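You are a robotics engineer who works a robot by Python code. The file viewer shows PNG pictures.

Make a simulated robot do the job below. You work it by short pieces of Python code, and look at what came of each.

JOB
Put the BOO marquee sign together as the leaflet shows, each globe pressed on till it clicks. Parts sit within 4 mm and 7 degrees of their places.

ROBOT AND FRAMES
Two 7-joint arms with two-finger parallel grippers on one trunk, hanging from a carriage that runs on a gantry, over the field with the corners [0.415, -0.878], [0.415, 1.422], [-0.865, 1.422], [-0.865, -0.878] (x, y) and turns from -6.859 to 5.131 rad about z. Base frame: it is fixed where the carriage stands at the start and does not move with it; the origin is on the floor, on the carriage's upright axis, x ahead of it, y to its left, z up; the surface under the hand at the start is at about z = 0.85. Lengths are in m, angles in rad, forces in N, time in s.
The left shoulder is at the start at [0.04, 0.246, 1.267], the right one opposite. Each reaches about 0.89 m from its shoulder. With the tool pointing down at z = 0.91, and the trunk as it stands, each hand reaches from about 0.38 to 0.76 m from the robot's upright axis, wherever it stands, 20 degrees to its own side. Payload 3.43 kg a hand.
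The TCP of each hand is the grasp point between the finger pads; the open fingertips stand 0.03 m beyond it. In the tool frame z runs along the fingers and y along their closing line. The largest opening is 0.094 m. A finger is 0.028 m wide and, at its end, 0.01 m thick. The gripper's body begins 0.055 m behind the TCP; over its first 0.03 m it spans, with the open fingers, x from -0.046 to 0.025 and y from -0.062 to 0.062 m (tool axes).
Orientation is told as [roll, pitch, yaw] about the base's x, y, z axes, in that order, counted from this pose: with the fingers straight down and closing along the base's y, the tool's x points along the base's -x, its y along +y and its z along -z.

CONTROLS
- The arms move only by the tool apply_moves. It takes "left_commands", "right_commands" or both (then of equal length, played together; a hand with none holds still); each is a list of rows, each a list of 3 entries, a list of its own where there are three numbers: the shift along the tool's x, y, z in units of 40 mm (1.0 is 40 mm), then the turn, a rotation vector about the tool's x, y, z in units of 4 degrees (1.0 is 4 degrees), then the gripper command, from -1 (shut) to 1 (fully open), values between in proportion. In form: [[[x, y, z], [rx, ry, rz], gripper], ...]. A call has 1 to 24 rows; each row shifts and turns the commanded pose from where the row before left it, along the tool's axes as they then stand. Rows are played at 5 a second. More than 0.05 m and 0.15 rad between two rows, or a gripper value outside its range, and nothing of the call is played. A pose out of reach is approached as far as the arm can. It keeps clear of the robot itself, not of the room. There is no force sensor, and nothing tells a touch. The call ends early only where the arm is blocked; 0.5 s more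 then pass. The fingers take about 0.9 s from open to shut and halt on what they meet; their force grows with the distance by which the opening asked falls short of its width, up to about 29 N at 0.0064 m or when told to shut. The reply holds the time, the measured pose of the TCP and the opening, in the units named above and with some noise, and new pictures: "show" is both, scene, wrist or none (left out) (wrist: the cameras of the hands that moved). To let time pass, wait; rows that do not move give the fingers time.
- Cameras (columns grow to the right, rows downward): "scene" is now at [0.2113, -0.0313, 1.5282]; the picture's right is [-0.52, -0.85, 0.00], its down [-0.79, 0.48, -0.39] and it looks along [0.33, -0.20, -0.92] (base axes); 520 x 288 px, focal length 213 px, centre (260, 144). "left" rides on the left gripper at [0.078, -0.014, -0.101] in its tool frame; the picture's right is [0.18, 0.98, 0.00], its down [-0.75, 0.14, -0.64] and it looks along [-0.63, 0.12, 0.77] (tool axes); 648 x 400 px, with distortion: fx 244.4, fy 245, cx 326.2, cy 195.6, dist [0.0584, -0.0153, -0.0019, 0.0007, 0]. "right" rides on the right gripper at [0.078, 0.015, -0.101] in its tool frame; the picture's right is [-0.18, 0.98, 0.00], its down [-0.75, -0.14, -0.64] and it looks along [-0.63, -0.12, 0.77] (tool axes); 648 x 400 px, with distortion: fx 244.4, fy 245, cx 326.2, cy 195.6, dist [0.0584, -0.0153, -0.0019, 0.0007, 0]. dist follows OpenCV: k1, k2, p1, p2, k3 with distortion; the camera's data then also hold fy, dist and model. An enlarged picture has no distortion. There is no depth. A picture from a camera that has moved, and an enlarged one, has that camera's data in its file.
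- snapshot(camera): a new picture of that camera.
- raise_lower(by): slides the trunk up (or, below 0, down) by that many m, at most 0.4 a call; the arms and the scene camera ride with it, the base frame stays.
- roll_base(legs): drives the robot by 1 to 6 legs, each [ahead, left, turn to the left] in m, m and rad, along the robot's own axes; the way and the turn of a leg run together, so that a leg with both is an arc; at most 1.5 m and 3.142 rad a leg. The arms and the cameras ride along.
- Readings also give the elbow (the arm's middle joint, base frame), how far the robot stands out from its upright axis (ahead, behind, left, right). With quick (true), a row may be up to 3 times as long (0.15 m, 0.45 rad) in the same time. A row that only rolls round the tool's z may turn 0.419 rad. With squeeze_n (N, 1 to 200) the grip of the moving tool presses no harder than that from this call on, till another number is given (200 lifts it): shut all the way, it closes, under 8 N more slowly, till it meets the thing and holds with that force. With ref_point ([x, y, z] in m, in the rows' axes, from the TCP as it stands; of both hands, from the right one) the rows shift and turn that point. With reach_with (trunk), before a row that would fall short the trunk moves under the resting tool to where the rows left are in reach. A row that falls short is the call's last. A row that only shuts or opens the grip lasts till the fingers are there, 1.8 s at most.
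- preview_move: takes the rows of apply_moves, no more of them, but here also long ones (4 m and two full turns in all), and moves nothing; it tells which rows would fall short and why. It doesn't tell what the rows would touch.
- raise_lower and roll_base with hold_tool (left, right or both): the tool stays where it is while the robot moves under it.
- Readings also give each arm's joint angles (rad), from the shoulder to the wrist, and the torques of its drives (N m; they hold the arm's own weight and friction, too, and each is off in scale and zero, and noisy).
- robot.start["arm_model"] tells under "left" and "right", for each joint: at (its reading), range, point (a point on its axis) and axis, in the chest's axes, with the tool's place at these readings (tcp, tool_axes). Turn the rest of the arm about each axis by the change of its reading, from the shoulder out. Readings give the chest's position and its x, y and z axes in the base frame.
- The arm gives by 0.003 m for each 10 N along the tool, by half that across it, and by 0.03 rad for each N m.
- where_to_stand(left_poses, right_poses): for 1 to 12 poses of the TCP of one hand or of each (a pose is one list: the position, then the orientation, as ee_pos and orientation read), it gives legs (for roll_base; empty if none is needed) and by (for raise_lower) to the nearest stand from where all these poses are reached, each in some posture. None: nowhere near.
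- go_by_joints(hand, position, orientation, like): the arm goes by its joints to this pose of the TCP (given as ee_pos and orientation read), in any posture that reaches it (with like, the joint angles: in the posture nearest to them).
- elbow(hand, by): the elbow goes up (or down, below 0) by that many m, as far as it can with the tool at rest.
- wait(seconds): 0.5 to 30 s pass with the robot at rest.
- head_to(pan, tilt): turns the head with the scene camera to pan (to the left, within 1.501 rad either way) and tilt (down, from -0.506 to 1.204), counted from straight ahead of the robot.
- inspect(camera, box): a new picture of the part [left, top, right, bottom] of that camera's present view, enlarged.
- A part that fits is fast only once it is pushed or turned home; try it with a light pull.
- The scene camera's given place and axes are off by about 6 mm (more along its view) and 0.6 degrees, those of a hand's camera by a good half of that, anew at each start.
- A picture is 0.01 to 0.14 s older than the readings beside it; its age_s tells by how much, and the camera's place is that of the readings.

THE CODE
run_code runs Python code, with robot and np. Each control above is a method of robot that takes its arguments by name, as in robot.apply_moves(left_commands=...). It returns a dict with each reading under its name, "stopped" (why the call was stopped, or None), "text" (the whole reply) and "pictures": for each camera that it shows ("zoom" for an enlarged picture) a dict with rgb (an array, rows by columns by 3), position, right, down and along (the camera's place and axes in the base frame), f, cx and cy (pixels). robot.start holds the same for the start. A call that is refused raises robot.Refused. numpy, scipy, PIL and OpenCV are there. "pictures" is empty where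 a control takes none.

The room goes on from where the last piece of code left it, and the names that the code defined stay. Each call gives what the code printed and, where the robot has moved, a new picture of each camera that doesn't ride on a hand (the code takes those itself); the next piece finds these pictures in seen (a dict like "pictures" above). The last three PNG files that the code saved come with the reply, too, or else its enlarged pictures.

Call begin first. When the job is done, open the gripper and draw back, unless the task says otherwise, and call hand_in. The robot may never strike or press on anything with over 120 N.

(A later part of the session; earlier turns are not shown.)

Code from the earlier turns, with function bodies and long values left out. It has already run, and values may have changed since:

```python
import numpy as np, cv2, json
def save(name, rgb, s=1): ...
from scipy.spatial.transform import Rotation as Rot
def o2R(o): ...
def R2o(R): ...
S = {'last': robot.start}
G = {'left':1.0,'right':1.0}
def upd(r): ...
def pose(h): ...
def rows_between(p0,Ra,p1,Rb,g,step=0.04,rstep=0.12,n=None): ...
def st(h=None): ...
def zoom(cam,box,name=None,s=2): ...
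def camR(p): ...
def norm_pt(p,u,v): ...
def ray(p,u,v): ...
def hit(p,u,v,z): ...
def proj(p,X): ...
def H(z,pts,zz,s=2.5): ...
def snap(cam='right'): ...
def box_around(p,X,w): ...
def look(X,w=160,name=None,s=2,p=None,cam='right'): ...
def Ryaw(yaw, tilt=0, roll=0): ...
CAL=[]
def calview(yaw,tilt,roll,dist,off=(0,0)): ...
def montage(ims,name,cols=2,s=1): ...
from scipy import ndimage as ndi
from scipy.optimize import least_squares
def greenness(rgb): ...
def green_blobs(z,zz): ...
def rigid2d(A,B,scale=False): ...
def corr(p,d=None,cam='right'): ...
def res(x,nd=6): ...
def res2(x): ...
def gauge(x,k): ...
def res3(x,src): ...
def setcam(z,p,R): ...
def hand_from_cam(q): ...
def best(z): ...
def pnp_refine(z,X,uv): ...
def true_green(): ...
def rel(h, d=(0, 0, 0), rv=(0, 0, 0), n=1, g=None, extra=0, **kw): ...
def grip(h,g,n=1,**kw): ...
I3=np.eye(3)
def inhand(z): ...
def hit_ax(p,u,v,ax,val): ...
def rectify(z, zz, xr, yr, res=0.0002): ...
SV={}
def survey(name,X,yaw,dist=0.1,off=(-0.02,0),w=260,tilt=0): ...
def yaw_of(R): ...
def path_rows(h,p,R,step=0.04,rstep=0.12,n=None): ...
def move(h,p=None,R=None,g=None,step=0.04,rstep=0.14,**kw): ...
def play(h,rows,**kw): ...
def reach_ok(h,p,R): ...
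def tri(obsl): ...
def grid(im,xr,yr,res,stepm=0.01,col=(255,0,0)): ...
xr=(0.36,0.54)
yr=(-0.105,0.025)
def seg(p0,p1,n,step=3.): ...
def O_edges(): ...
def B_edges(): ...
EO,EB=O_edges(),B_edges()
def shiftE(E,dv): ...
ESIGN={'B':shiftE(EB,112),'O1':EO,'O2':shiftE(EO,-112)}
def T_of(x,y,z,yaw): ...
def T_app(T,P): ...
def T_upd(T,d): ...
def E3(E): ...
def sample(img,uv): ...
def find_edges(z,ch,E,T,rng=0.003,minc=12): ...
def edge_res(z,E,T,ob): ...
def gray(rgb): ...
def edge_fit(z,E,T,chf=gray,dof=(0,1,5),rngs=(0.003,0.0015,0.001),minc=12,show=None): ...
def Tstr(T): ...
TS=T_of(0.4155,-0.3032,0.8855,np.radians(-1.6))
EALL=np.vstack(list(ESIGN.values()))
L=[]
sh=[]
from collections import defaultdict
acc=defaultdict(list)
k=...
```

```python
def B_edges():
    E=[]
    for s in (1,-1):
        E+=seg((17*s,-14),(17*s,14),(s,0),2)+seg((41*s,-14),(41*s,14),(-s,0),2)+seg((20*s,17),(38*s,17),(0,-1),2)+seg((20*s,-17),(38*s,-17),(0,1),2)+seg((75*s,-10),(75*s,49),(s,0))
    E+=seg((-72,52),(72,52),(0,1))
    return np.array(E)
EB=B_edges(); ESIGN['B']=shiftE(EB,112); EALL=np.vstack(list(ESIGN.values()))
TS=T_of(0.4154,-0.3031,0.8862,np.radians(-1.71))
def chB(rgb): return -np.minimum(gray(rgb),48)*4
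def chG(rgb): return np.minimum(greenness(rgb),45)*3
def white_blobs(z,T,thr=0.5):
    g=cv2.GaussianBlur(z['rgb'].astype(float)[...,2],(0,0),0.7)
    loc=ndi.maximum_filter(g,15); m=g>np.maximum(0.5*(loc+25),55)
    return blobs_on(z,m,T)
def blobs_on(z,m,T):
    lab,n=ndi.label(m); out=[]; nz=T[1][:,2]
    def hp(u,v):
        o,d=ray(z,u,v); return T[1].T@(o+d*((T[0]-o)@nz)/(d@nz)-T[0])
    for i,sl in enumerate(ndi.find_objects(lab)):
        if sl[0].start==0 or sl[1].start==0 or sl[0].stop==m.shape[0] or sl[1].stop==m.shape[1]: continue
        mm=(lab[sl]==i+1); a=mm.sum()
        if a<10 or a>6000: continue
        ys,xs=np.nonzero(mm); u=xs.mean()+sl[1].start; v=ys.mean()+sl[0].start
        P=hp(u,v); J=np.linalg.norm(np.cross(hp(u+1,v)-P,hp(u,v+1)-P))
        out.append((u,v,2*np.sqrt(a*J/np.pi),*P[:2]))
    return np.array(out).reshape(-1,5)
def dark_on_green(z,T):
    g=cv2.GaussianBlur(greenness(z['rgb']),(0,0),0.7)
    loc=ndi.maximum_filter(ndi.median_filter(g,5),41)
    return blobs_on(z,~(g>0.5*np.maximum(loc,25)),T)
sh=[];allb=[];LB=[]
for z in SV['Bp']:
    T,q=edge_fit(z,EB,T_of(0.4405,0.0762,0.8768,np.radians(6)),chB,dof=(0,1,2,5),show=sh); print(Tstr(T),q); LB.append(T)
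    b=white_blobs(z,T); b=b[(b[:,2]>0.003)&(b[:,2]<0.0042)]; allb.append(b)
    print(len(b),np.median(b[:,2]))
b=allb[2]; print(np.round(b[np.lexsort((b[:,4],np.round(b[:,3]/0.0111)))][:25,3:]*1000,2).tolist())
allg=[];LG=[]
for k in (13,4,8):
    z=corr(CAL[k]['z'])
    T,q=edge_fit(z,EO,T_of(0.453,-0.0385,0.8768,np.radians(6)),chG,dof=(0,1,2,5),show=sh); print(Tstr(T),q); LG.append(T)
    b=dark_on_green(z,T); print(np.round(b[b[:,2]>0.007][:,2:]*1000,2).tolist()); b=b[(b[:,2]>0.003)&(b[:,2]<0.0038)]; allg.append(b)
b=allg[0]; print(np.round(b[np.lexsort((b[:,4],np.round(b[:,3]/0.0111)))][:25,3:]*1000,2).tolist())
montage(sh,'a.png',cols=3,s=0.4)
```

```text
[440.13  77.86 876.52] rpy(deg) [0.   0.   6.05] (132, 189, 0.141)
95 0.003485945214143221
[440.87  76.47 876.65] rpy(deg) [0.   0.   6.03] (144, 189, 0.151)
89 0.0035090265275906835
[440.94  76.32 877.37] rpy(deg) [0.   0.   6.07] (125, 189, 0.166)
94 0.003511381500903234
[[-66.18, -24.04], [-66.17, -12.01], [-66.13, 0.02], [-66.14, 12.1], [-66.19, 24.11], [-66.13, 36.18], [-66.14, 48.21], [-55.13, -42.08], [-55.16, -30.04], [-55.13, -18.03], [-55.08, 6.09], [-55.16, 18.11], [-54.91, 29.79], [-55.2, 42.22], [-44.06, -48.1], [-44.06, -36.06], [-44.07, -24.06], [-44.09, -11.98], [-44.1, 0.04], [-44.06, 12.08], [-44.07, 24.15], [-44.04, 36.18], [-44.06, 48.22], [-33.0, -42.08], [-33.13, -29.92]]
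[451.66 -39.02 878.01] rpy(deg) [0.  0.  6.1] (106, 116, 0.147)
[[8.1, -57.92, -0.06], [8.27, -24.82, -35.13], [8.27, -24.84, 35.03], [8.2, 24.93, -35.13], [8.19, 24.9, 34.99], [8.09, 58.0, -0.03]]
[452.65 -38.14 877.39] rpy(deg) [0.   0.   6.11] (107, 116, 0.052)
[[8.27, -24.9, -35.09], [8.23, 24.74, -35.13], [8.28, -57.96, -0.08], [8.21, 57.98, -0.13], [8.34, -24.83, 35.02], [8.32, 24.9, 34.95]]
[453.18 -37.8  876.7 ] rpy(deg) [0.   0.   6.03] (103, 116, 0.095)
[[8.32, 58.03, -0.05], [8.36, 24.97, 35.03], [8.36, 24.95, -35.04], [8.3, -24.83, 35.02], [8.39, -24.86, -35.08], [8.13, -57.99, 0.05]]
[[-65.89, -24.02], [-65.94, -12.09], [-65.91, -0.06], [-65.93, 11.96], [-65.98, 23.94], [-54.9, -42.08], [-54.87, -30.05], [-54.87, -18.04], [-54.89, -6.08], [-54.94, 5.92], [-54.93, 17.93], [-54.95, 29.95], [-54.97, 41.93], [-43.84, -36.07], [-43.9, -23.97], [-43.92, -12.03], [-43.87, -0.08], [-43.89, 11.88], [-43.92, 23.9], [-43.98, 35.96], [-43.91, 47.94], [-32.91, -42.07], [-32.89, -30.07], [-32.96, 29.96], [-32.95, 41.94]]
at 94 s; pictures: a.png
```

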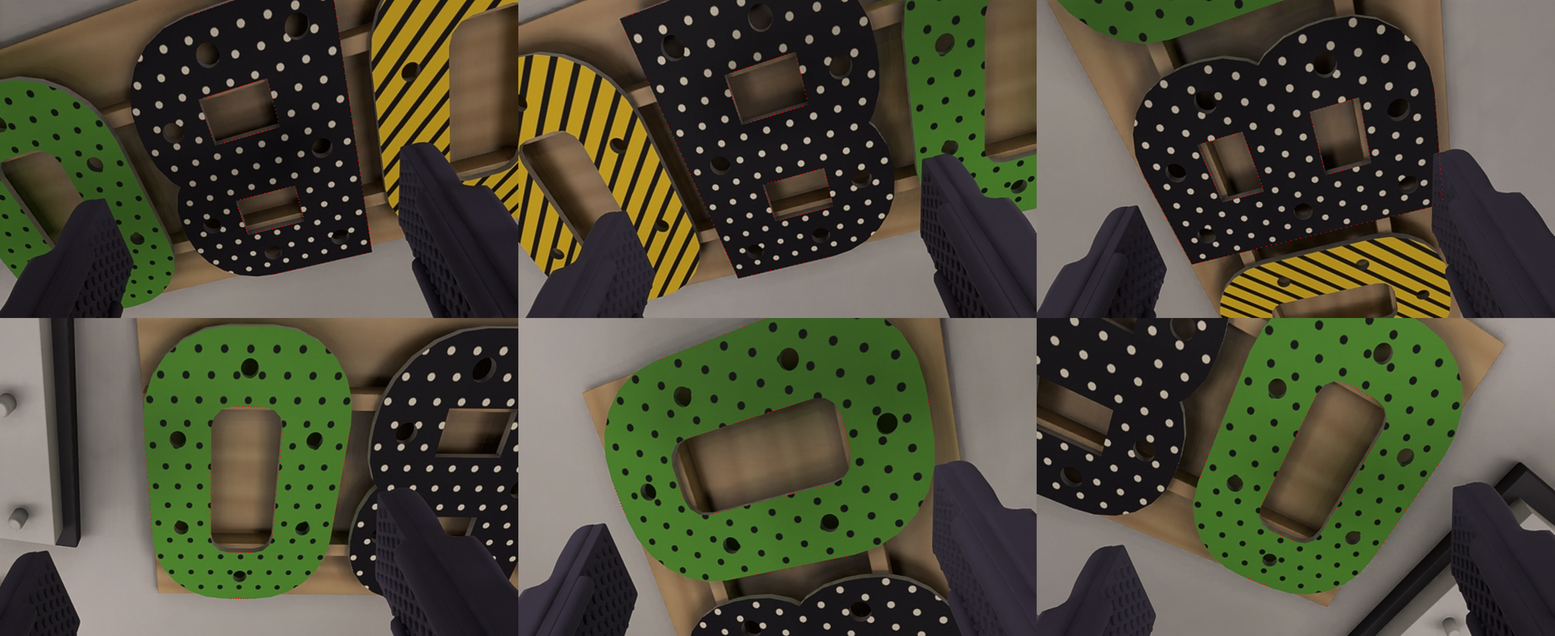

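```python
def T_mul(A,B): return (A[0]+A[1]@B[0],A[1]@B[1])
def T_inv(A): return (-A[1].T@A[0],A[1].T)
def lattice(uv):
    best_=None
    i0=np.floor(uv[:,0]/0.011); c=[]
    for i in (i0,i0+1):
        off=(i%2)*0.006; c.append(np.c_[i*0.011,np.round((uv[:,1]-off)/0.012)*0.012+off])
    d=[np.linalg.norm(x-uv,axis=1) for x in c]; pick=d[0]<d[1]
    return np.where(pick[:,None],c[0],c[1]),np.minimum(*d)
def dots_fit(z,T,kind,dof=(0,1,2,3,4,5)):
    for it in range(3):
        b=white_blobs(z,T) if kind=='B' else dark_on_green(z,T)
        b=b[(abs(b[:,3])<0.075)&(abs(b[:,4])<0.052)&(b[:,2]>0.0028)&(b[:,2]<0.0042)]
        md=np.median(b[:,2]); b=b[abs(b[:,2]/md-1)<0.08]
        Pm,d=lattice(b[:,3:]); ok=d<(0.0045,0.002,0.001)[it]
        P=np.c_[Pm[ok],np.zeros(ok.sum())]; uv=b[ok,:2]
        def f(x):
            dd=np.zeros(6); dd[list(dof)]=x; return (proj(z,T_app(T_upd(T,dd),P))-uv).ravel()
        s=least_squares(f,np.zeros(len(dof)),loss='soft_l1',f_scale=0.3,x_scale=0.001)
        dd=np.zeros(6); dd[list(dof)]=s.x; T=T_upd(T,dd)
    return T,(int(ok.sum()),round(float(np.median(abs(s.fun))),2))
def hand(): return pose('right')
def tmove(M,n=1,extra=0,g=None,**kw):
    if g is not None: G['right']=g
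    n=max(n,int(np.ceil(np.linalg.norm(M[0])/0.04)),int(np.ceil(np.linalg.norm(Rot.from_matrix(M[1]).as_rotvec())/0.14)))
    return play('right',rows_between(np.zeros(3),I3,M[0],M[1],G['right'],n=n)+[[[0,0,0],[0,0,0],G['right']]]*extra,**kw)
def gw(w): return w/0.047-1
TIP=0.0285
TBp=T_of(0.4405,0.0768,0.877,np.radians(6.05))
def grasp_pose(T,u,v,h,yaw): # hand pose with fingertips h above the plane of T
    return T_mul(T,(np.array([u,v,h+TIP]),Ryaw(yaw)))
Hh=grasp_pose(TBp,0,0,0.06,np.pi/2); print(reach_ok('right',*Hh))
move('right',*Hh,g=gw(0.042))
Hh=grasp_pose(TBp,0,0,0.012,np.pi/2); move('right',*Hh)
BOXW=[160,20,490,224]
def measure_plate(Tw,kind,name=None,box=BOXW):
    z=inhand(zoom('right',box,name)); T,q=dots_fit(z,T_mul(T_inv(hand()),Tw),kind)
    return T,q,z
T,q,z=measure_plate(TBp,'B','a.png'); print(Tstr(T_inv(T)),q, Tstr(T_mul(hand(),T)))
st('right')
```

```text
(False, 'right hand would fall short: row 13 (row 13: joint 1, 2 at its end (1 is at the shoulder); short by 0.011 m and 0.0 rad; another posture of the arm reaches the last pose; with reach_with the robot looks for a place from which the rows are in reach)')
WARN ['right hand out of reach, approached as far as the arm can: row 13 (row 13: joint 1, 2 at its end (1 is at the shoulder); short by 0.011 m and 0.0 rad)']
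WARN ['right hand out of reach, approached as far as the arm can: row 1 (row 1: joint 1, 2 at its end (1 is at the shoulder); short by 0.023 m and 0.0 rad)']
[  1.21 -11.53  84.05] rpy(deg) [-179.59    0.15  -90.27] (72, 0.05) [440.25  75.66 877.46] rpy(deg) [ 0.08 -0.05  6.01]
right [0.4426 0.0642 0.9615] [-0.008 -0.004  1.671] w 0.0427 q [-1.157, 2.564, 0.885, 1.976, -1.025, 0.141, 1.216] elb [0.3181, -0.1558, 1.3709]
t 97.5 base [-0.003, 0.255, -0.005] chest [-0.0003, 0.2557, 1.2671]
at 98 s; pictures: scene, a.png
```

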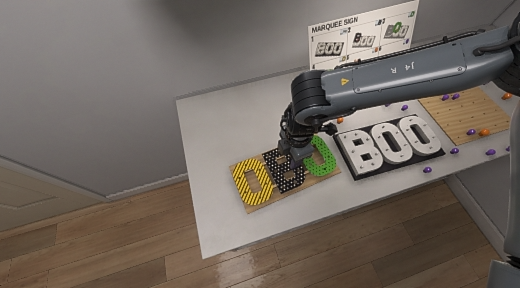

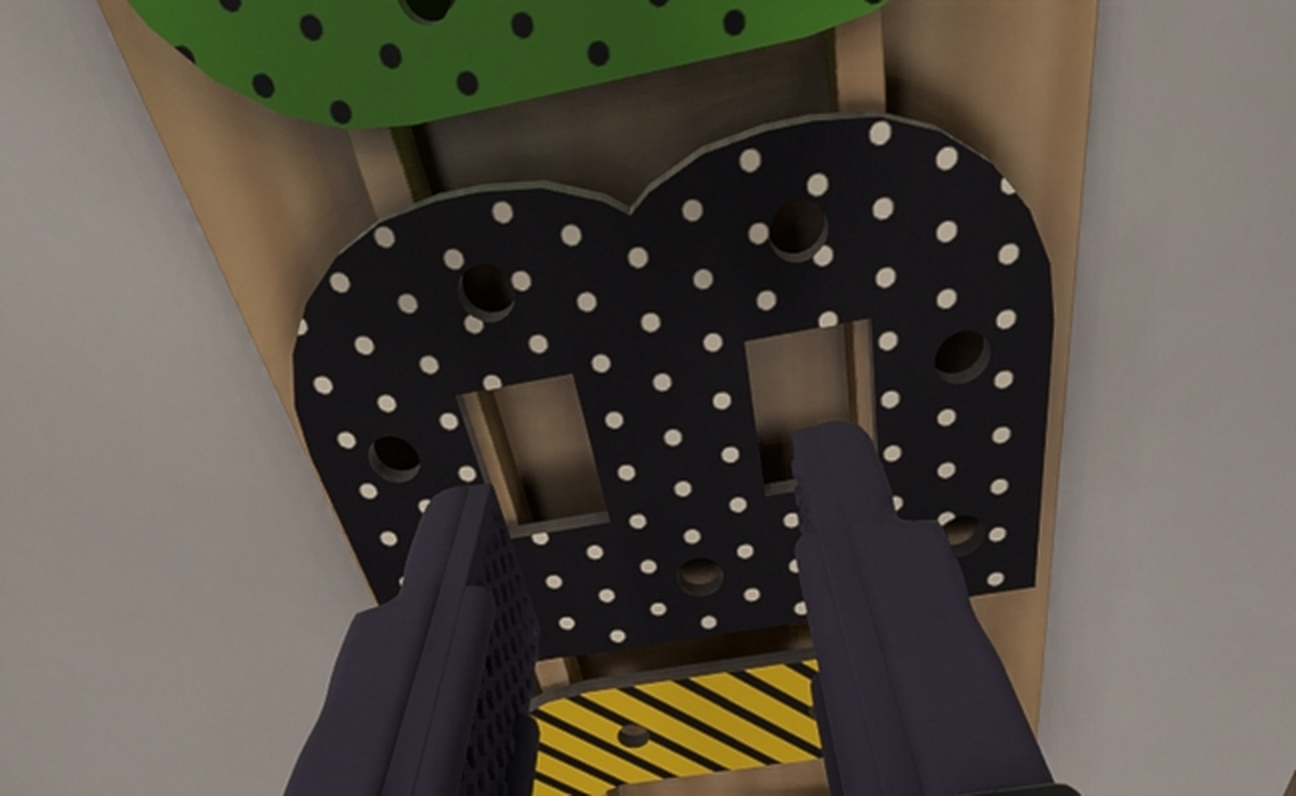

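```python
class Bad(Exception): pass
def play(h,rows,**kw):
    r=None
    for i in range(0,len(rows),24):
        r=upd(robot.apply_moves(**{h+'_commands':rows[i:i+24]},**kw))
        bad=[l for l in r['text'].split('\n') if 'out of reach' in l or 'blocked' in l]
        if r.get('stopped') or bad: raise Bad(str(bad)+str(r.get('stopped')))
    return r
def base_to(x,y):
    bx,by,bh=S['last']['robot x, y, heading']
    d=np.array([x-bx,y-by]); c_,s_=np.cos(bh),np.sin(bh)
    return upd(robot.roll_base(legs=[[float(c_*d[0]+s_*d[1]),float(-s_*d[0]+c_*d[1]),0]]))
move('right',[0.44,-0.05,0.98],Ryaw(1.676))
base_to(0,0.385); st()
Hh=grasp_pose(TBp,0,0,0.012,np.pi/2); print(reach_ok('right',*Hh))
Hh=grasp_pose(TBp,0,0,-0.006,np.pi/2); print(reach_ok('right',*Hh))
Hh=grasp_pose(TS,0,0.112,0.0,np.pi/2); print(reach_ok('right',*Hh))
```

```text
left [0.3057 0.9045 1.2002] [-0.003 -0.002 -0.009] w 0.094 q [0.337, 2.203, -0.202, 2.023, -1.459, 0.616, 1.883] elb [0.0079, 0.9064, 1.4607]
right [0.4437 0.0782 0.9809] [0.004 0.003 1.681] w 0.0427 q [-0.981, 2.323, 0.696, 1.997, -1.04, 0.194, 0.942] elb [0.2603, -0.0968, 1.3833]
t 100.1 base [0.0049, 0.3843, -0.005] chest [0.004, 0.3847, 1.2669]
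(True, 'every row is in reach')
(True, 'every row is in reach')
(True, 'every row is in reach')
at 100 s; pictures: scene
```

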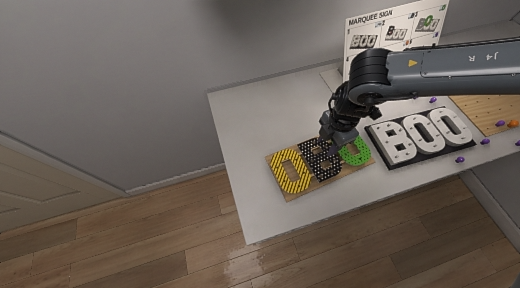

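```python
T,q,z=measure_plate(TBp,'B'); print('world',Tstr(T_mul(hand(),T)),q)
def servo_plate(Tw,kind,Hd,it=3,tol=0.0005,name=None):
    # Hd: wanted hand pose in the plate frame
    for i in range(it+1):
        T,q,z=measure_plate(Tw,kind,name); M=T_mul(T,Hd)
        a=np.linalg.norm(Rot.from_matrix(M[1]).as_rotvec())
        print('  err',Tstr(M),q)
        if (np.linalg.norm(M[0])<tol*1.3 and a<0.006) or i==it: break
        tmove(M,n=2 if np.linalg.norm(M[0])>0.01 else 1)
    return T
I_T=(np.zeros(3),I3)
T=servo_plate(TBp,'B',grasp_pose(I_T,0,0,0.008,np.pi/2),name='a.png')
```

```text
world [441.35  75.36 877.14] rpy(deg) [-0.06  0.04  6.16] (83, 0.06)
  err [ 2.33  2.35 67.27] rpy(deg) [ 0.19 -0.12  0.15] (83, 0.06)
  err [ 0.52  0.65 -1.37] rpy(deg) [ 0.22 -0.12  0.15] (67, 0.05)
  err [-0.46  0.29  0.79] rpy(deg) [-0.38  0.05 -0.22] (67, 0.06)
  err [-0.31 -0.77  0.59] rpy(deg) [ 0.08  0.24 -0.19] (68, 0.05)
at 102 s; pictures: scene, a.png
```

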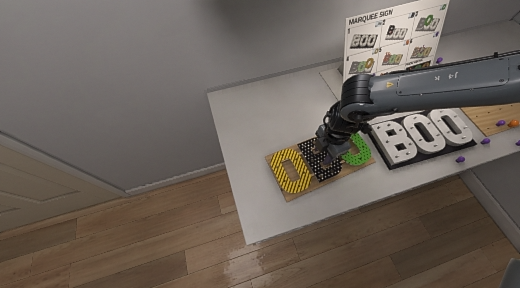

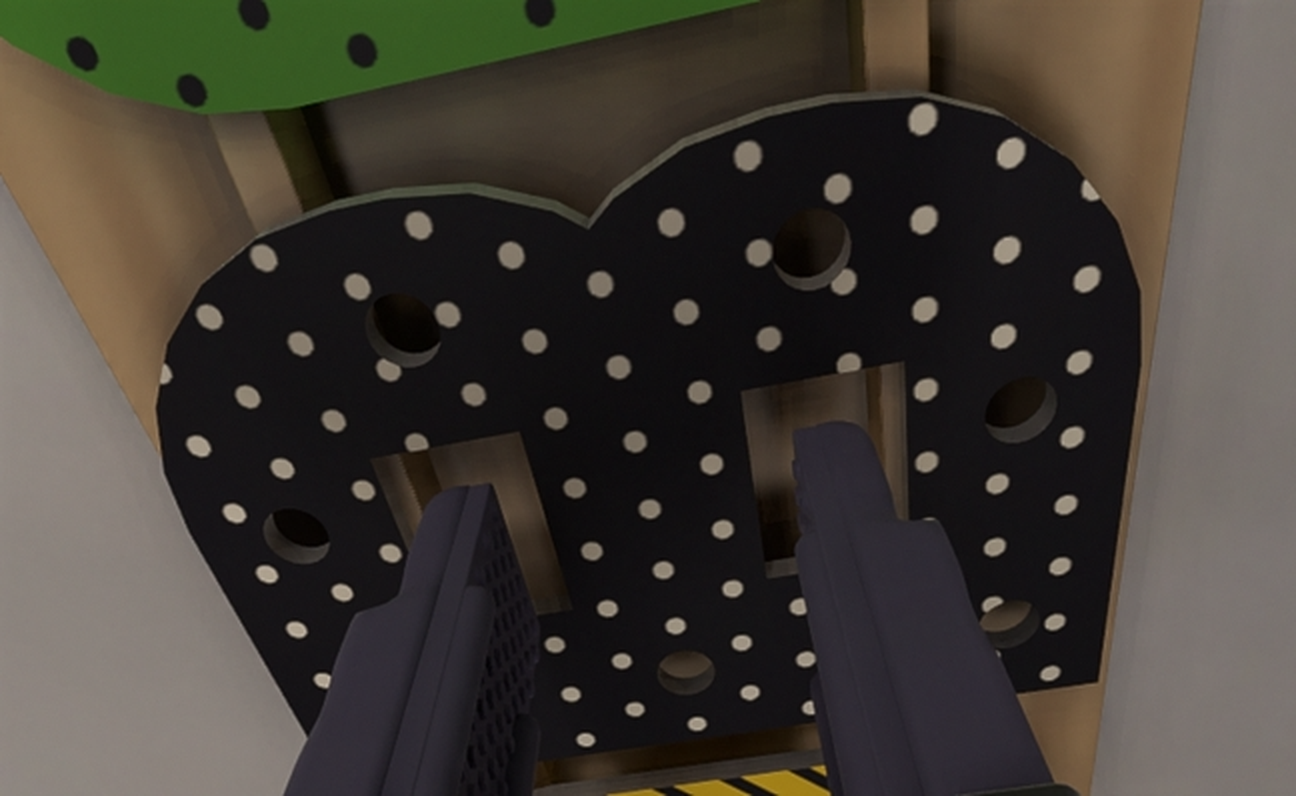

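```python
Hd=grasp_pose(I_T,0,0,-0.0065,np.pi/2)
M=T_mul(T,Hd); tmove((M[0],I3),n=3)
T,q,z=measure_plate(TBp,'B','a.png'); print(Tstr(T_mul(T,Hd)),q)
```

```text
[0.38 0.1  0.93] rpy(deg) [ 0.13  0.25 -0.2 ] (67, 0.05)
at 103 s; pictures: scene, a.png
```

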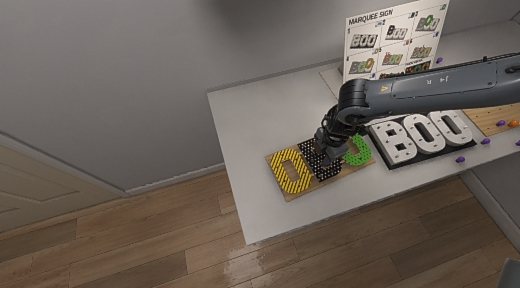

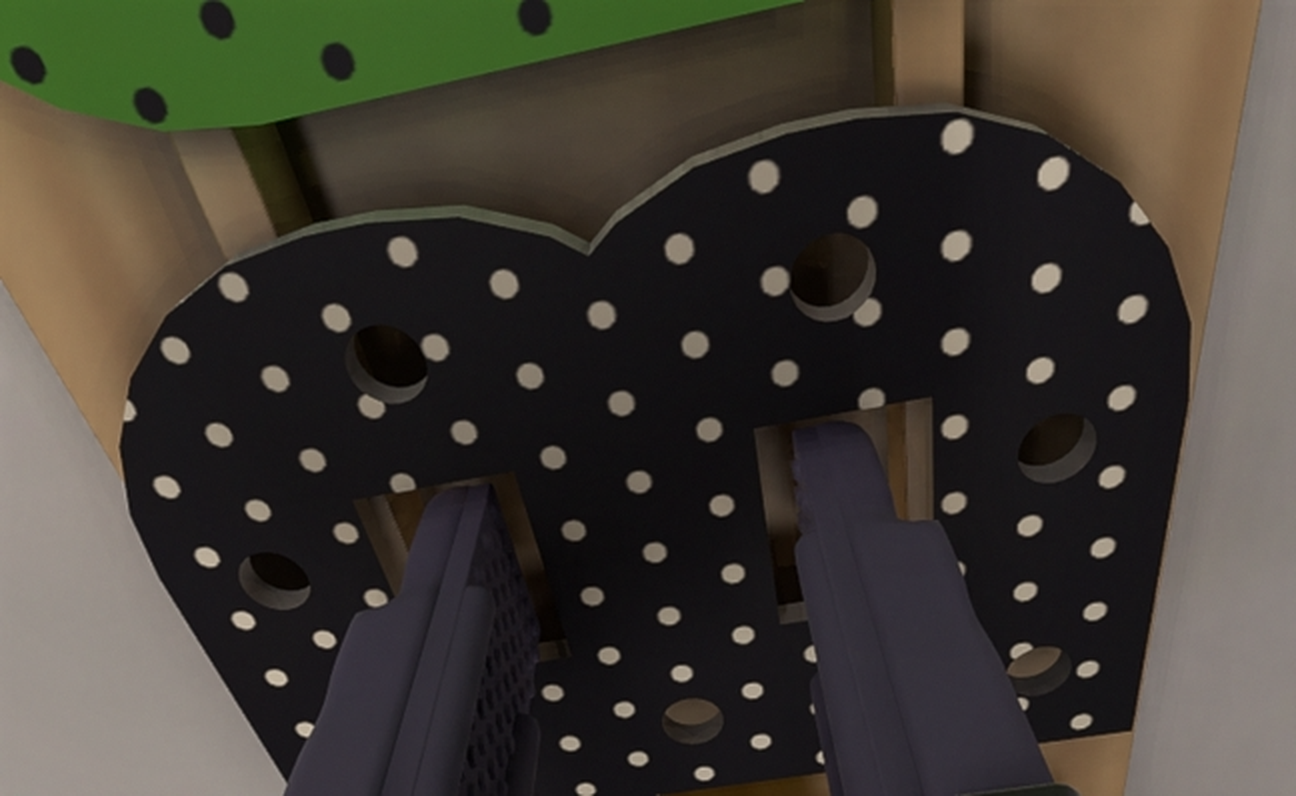

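```python
tmove((np.array([0,0,0.001]),I3))
r=grip('right',-1,1,squeeze_n=18); upd(robot.wait(seconds=0.5)); print(S['last']['right_gripper_width'])
T,q,z=measure_plate(TBp,'B'); print(Tstr(T),q)
tmove((np.array([0,0,-0.012]),I3),n=3)
z=inhand(zoom('right',BOXW,'a.png')); TH,q=dots_fit(z,T,'B'); print(Tstr(TH),q,S['last']['right_gripper_width'])
```

```text
0.0332
[ 0.95  0.39 21.74] rpy(deg) [179.79   0.1  -90.12] (67, 0.05)
[ 0.95  0.39 21.74] rpy(deg) [179.8    0.1  -90.12] (66, 0.05) 0.0332
at 106 s; pictures: scene, a.png
```

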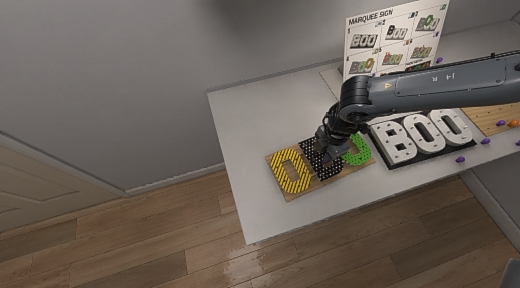

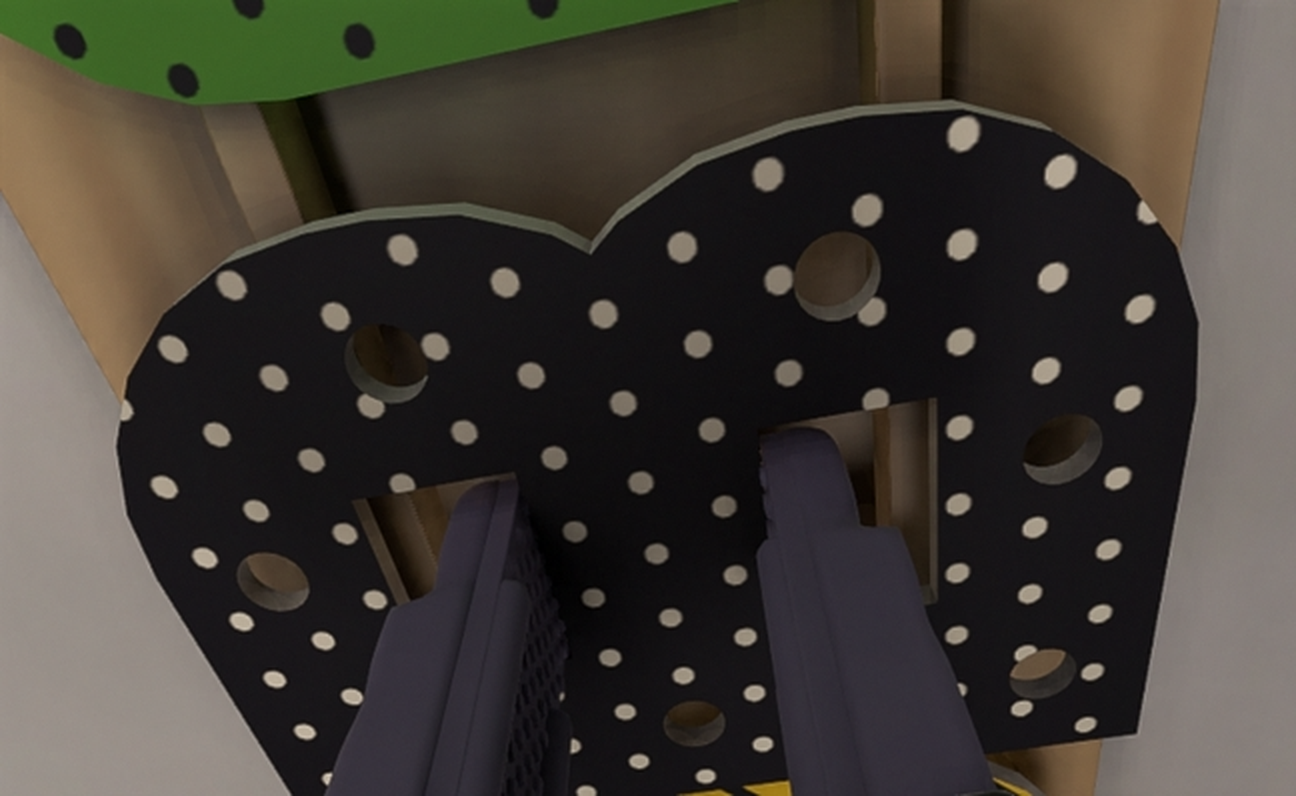

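```python
def arc_edges(cu,cv,r,su,sv,nseg=6,sign=1):
    E=[];a=np.linspace(0,np.pi/2,nseg+1); V=np.c_[cu+su*r*np.cos(a),cv+sv*r*np.sin(a)]
    for k in range(nseg):
        m=(a[k]+a[k+1])/2; n=(sign*su*np.cos(m),sign*sv*np.sin(m))
        E+=seg(V[k]+0.15*(V[k+1]-V[k]),V[k]+0.85*(V[k+1]-V[k]),n,2.5)
    return E
EOc=np.array(sum([arc_edges(30*su,7*sv,45,su,sv) for su in (1,-1) for sv in (1,-1)],[]))
z=SV['O1'][2]; T,q=edge_fit(z,EALL,TS,dof=(0,1,2,5)); ob=find_edges(z,gray(z['rgb']),EOc,T,0.002); print(np.round(edge_res(z,EOc,T,ob),2)[:48])
p,R=hand(); move('right',p+[0,0,0.05],R)
def hand_for(Tobj): return T_mul(Tobj,T_inv(TH))
def on_sign(v,h,u=0): return T_mul(TS,(np.array([u,v,h]),I3))
Hh=hand_for(on_sign(0.112+0.07,0.06)); print(Tstr(Hh),reach_ok('right',*Hh))
move('right',*Hh)
p=snap(); save('a.png',p['rgb'],2)
```

```text
[0.25 0.5  0.55 0.45 0.95 1.   1.   1.   1.35 1.3  1.3  1.35 1.3  1.25 1.2  1.4  0.85 1.1  1.1  0.9  0.3  0.3  0.3  0.3  0.35 0.45 0.4  0.45 0.95 1.   1.05 1.05 1.3  1.3  1.3  1.35 1.3  1.35 1.3
 1.35 1.   1.   1.   0.9  0.4  0.45 0.45 0.25]
[ 421.29 -120.32  967.94] rpy(deg) [179.9    0.2  -91.83] (True, 'every row is in reach')
at 108 s; pictures: scene, a.png
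```

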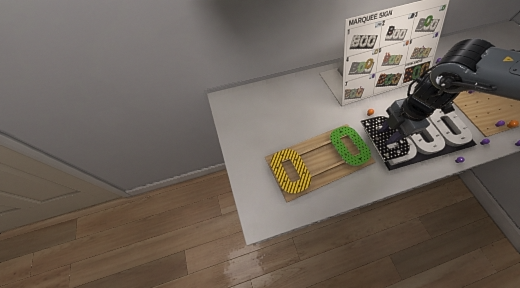

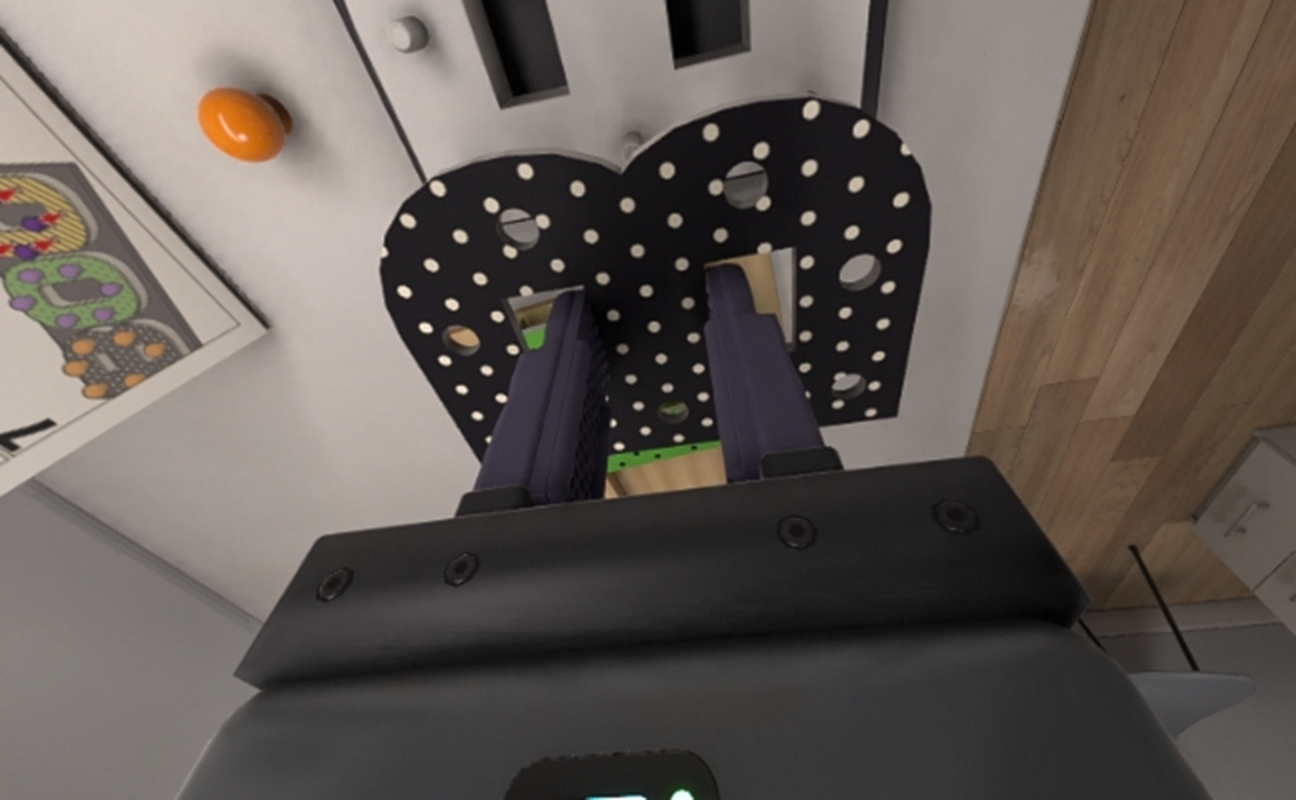

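```python
EOc=np.array(sum([arc_edges(33*su,10*sv,42,su,sv) for su in (1,-1) for sv in (1,-1)],[]))
EO2=np.vstack([EO,EOc])
ESIGN['O1']=EO2; ESIGN['O2']=shiftE(EO2,-112); EALL=np.vstack(list(ESIGN.values()))
z=SV['O1'][2]; T,q=edge_fit(z,EALL,TS,dof=(0,1,2,5)); ob=find_edges(z,gray(z['rgb']),EOc,T,0.002); print(np.round(edge_res(z,EOc,T,ob),2)[:24])
def unhidden(z,E,T,Tpl):
    P=T_app(T,E3(E)[0]); o=z['position']; d=P-o; n=Tpl[1][:,2]
    X=o+d*(((Tpl[0]-o)@n)/(d@n))[:,None]; Lc=(X-Tpl[0])@Tpl[1]
    a=np.maximum(abs(Lc[:,0])-0.033,0); b=np.maximum(abs(Lc[:,1])-0.010,0)
    inside=np.hypot(a,b)<0.0455
    if PLATE=='B': inside|=(abs(Lc[:,0])<0.078)&(Lc[:,1]>0)&(Lc[:,1]<0.055)
    return E[~inside]
def measure_sign(E,box=[140,0,520,234],name='a.png',dof=(0,1,2,5)):
    z=inhand(zoom('right',box)); T0=T_mul(T_inv(hand()),TS); sh=[]
    T,q=edge_fit(z,unhidden(z,E,T0,TH),T0,dof=dof,show=sh)
    if name: save(name,sh[0])
    return T,q,z
PLATE='B'
T,q,z=measure_sign(EALL); print(Tstr(T_mul(hand(),T)),q)
TS1=T_mul(hand(),T)
```

```text
[ 0.    0.1   0.    0.1   0.05  0.1   0.1   0.05  0.05  0.    0.05 -0.05  0.    0.1   0.05  0.    0.05  0.05  0.    0.   -0.1  -0.15 -0.1  -0.1 ]
[ 416.21 -304.2   887.51] rpy(deg) [ 0.    0.   -1.66] (73, 550, 0.045)
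at 108 s; pictures: a.png
```

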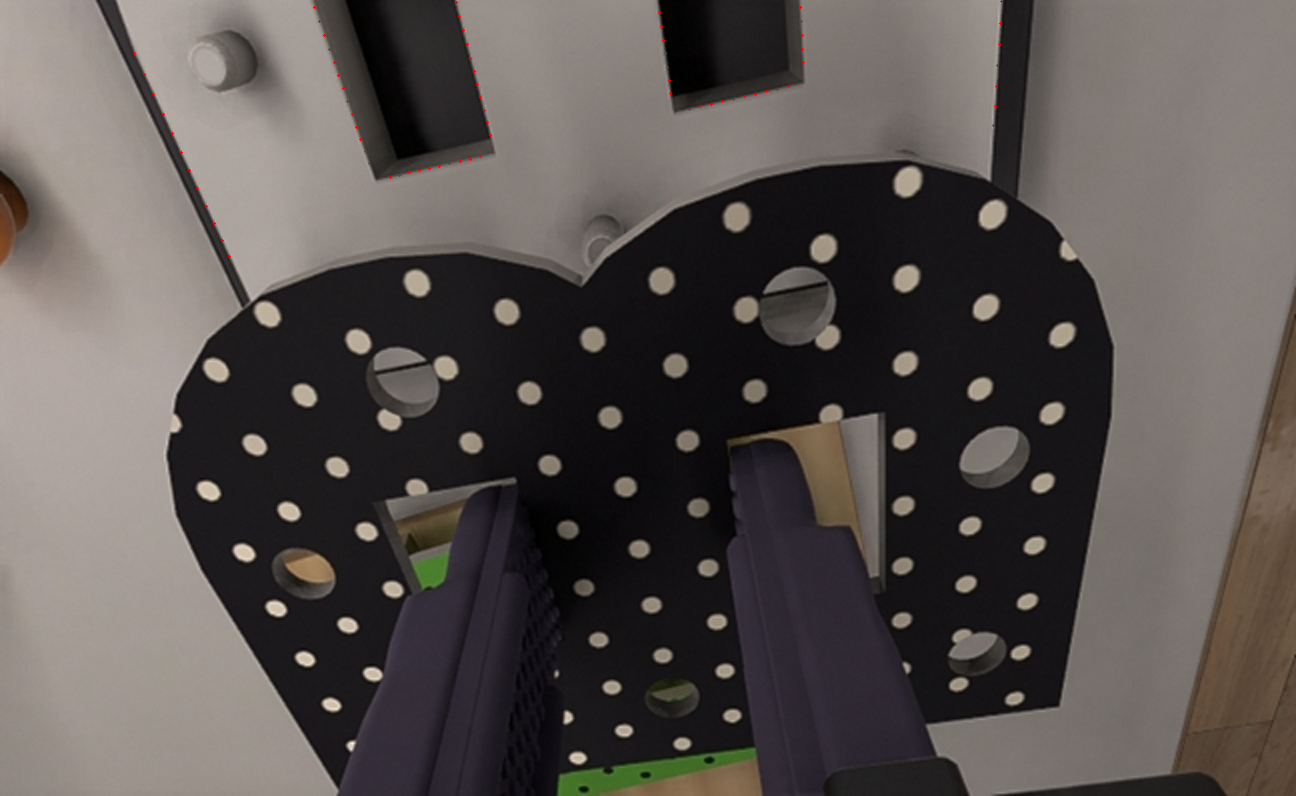

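```python
TS=T_of(0.4157,-0.3035,0.8865,np.radians(-1.70))
move('right',*hand_for(on_sign(0.112,0.05)),step=0.03)
move('right',*hand_for(on_sign(0.112,0.022)),step=0.015)
def plate_err(T,v): # plate pose relative to its letter
    return T_mul(T_inv(T_mul(T,(np.array([0,v,0]),I3))),TH)
T,q,z=measure_sign(EALL); TH,q2=dots_fit(z,TH,'B'); print(Tstr(TH),q2)
print(Tstr(T_mul(hand(),T)),q); print('plate vs letter',Tstr(plate_err(T,0.112)))
```

```text
[ 0.97  0.37 21.78] rpy(deg) [179.76   0.1  -90.11] (71, 0.05)
[ 415.1  -303.77  886.61] rpy(deg) [ 0.   -0.   -1.63] (45, 424, 0.0)
plate vs letter [ 0.3  -1.   21.61] rpy(deg) [-0.13  0.01  0.09]
at 110 s; pictures: scene, a.png
```

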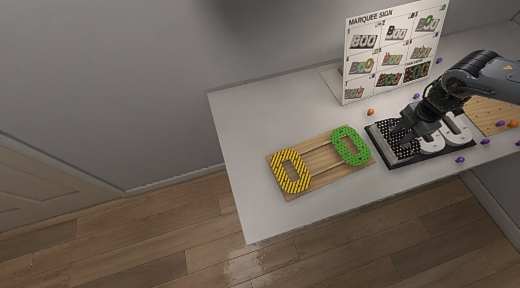

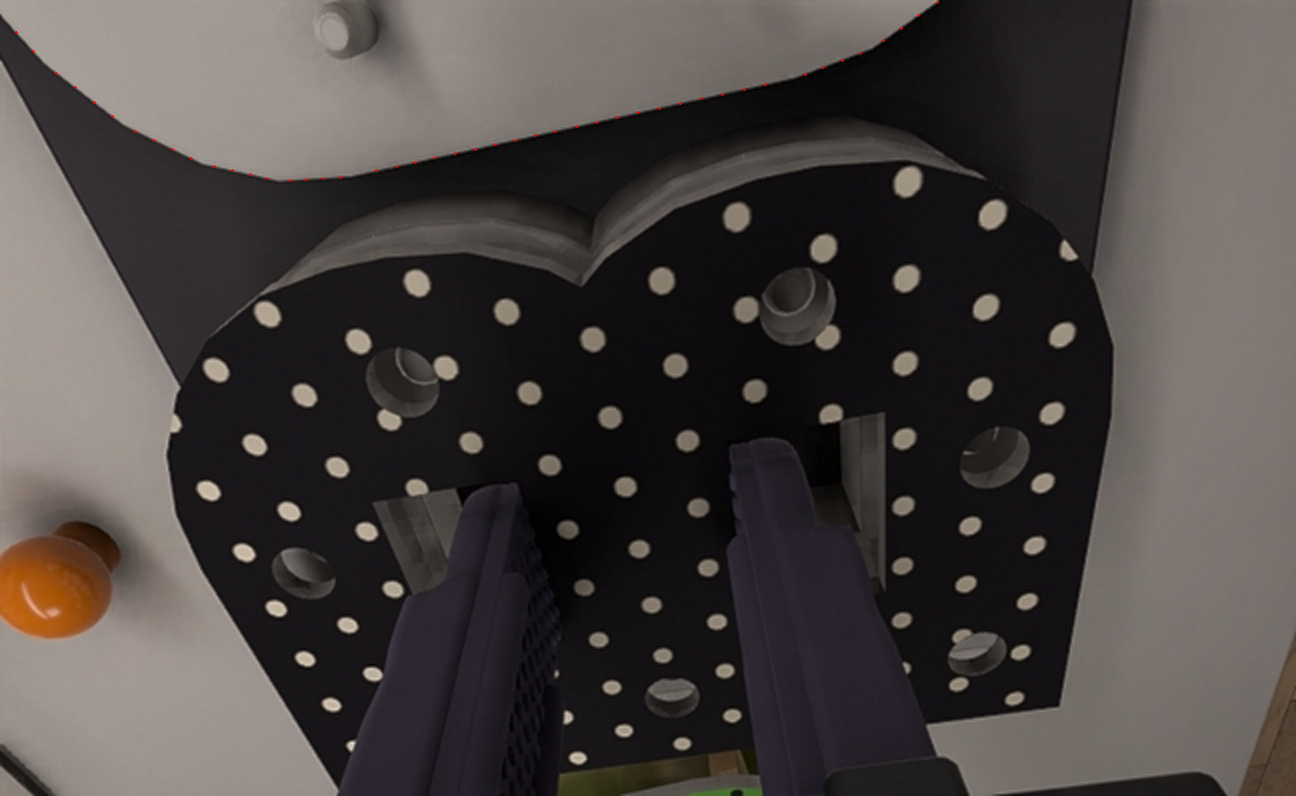

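```python
def step_plate(T,v,h,n=2,rot=False):
    Hd=T_mul(T_mul(T,(np.array([0,v,h]),I3)),T_inv(TH))
    if not rot:
        e=np.array([0,v,h])-(T_inv(T)[0]+T[1].T@TH[0]); Hd=(T[1]@e,I3)
    tmove(Hd,n=n)
for h in (0.016,0.0155,0.011,0.008):
    step_plate(T,0.112,h)
    T,q,z=measure_sign(EALL); TH,q2=dots_fit(z,TH,'B'); e=plate_err(T,0.112)
    print(h,'plate vs letter',Tstr(e),q,'| in hand',Tstr(TH))
    if np.linalg.norm(e[0][:2])>0.0013 or abs(e[0][2]-h)>0.0015: print('halt'); break
```

```text
0.016 plate vs letter [-0.15  1.01 16.08] rpy(deg) [-0.02  0.01  0.12] (42, 424, 0.002) | in hand [ 0.98  0.37 21.78] rpy(deg) [179.75   0.1  -90.11]
0.0155 plate vs letter [ 0.89  0.73 15.8 ] rpy(deg) [-0.01  0.01  0.1 ] (42, 424, 0.001) | in hand [ 0.98  0.37 21.78] rpy(deg) [179.76   0.1  -90.11]
0.011 plate vs letter [-0.36 -0.47 10.71] rpy(deg) [-0.01  0.01  0.1 ] (43, 424, 0.001) | in hand [ 0.98  0.37 21.78] rpy(deg) [179.76   0.11 -90.11]
0.008 plate vs letter [-0.51 -0.33  8.5 ] rpy(deg) [-0.01  0.01  0.12] (42, 424, 0.0) | in hand [ 0.98  0.37 21.78] rpy(deg) [179.76   0.1  -90.11]
at 113 s; pictures: scene, a.png
```

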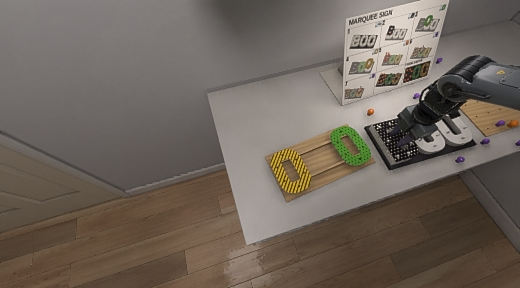

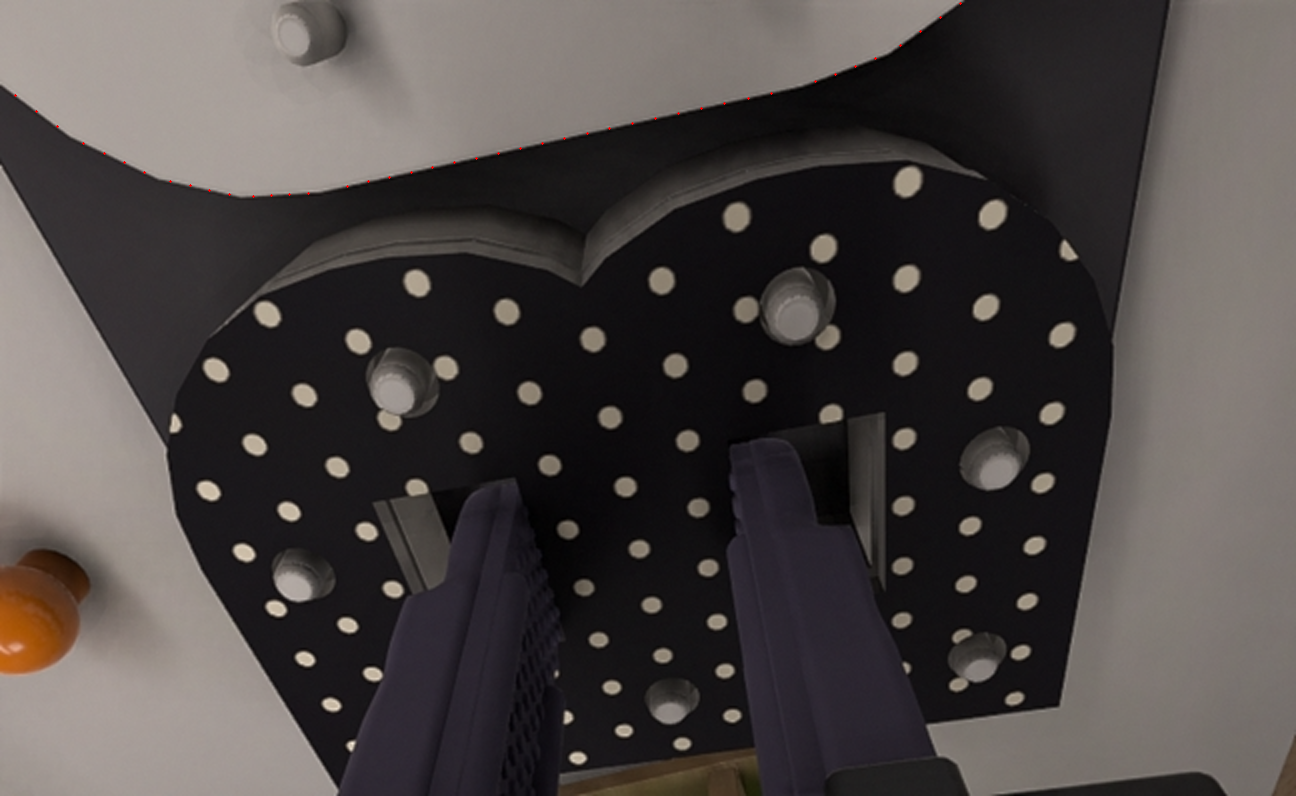

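```python
step_plate(T,0.112,0.0065)
T,q,z=measure_sign(EALL); TH,q2=dots_fit(z,TH,'B'); print(Tstr(plate_err(T,0.112)))
grip('right',gw(0.042),2)
T,q,z=measure_sign(EALL); TH,q2=dots_fit(z,TH,'B'); print(Tstr(plate_err(T,0.112)))
tmove((np.array([0,0,-0.03]),I3),n=3)
tmove((np.array([0,0,-0.04]),I3),n=1)
z=inhand(zoom('right',BOXW,'a.png')); Tp,q=dots_fit(z,T_mul(T_inv(hand()),on_sign(0.112,0.004)),'B'); print(Tstr(T_mul(hand(),Tp)),q)
```

```text
[-0.02  0.54  6.07] rpy(deg) [0.   0.01 0.13]
[-0.02  0.45  5.03] rpy(deg) [ 0.04 -0.02 -0.33]
[ 419.56 -190.87  891.03] rpy(deg) [ 0.06  0.01 -2.05] (77, 0.05)
at 116 s; pictures: scene, a.png
```

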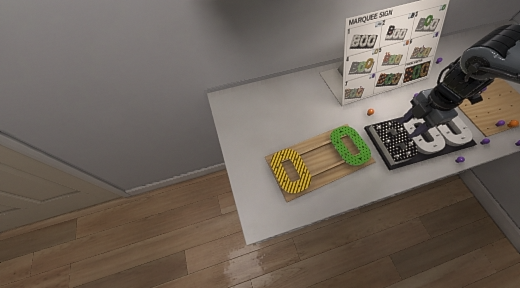

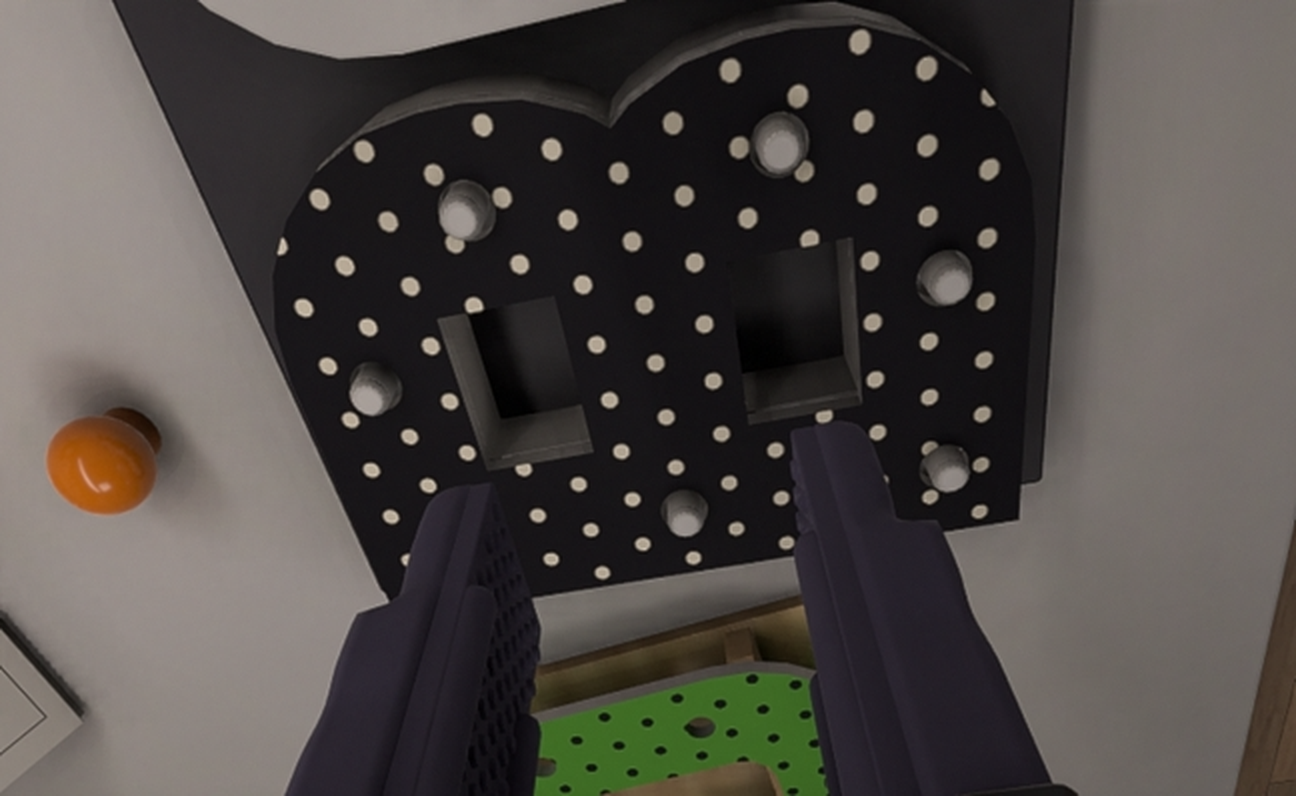

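```python
TBs=T_mul(hand(),Tp)
move('right',[0.43,0.0,0.98],Ryaw(0.105))
base_to(0,0.24)
TG=T_of(0.4527,-0.0385,0.877,np.radians(6.08))
Hh=grasp_pose(TG,0,-0.035,0.03,0); print(reach_ok('right',*Hh))
move('right',*Hh)
BOXW=[170,20,560,260]
T=servo_plate(TG,'G',grasp_pose(I_T,0,-0.035,0.008,0),name='a.png',it=2)
st('right')
```

```text
(True, 'every row is in reach')
  err [-1.29  0.5  21.25] rpy(deg) [ 0.3  -0.03  0.  ] (49, 0.05)
  err [-1.41 -1.76 -0.43] rpy(deg) [-0.38  0.15  0.  ] (51, 0.06)
  err [0.45 0.52 0.92] rpy(deg) [ 0.27 -0.04 -0.01] (53, 0.05)
right [ 0.4568 -0.0731  0.9147] [0.005 0.    0.104] w 0.0423 q [-1.136, 2.36, 0.644, 1.88, -0.904, 0.122, 2.456] elb [0.2829, -0.228, 1.3506]
t 123.3 base [0.0048, 0.245, -0.005] chest [0.0049, 0.2457, 1.2686]
at 123 s; pictures: scene, a.png
```

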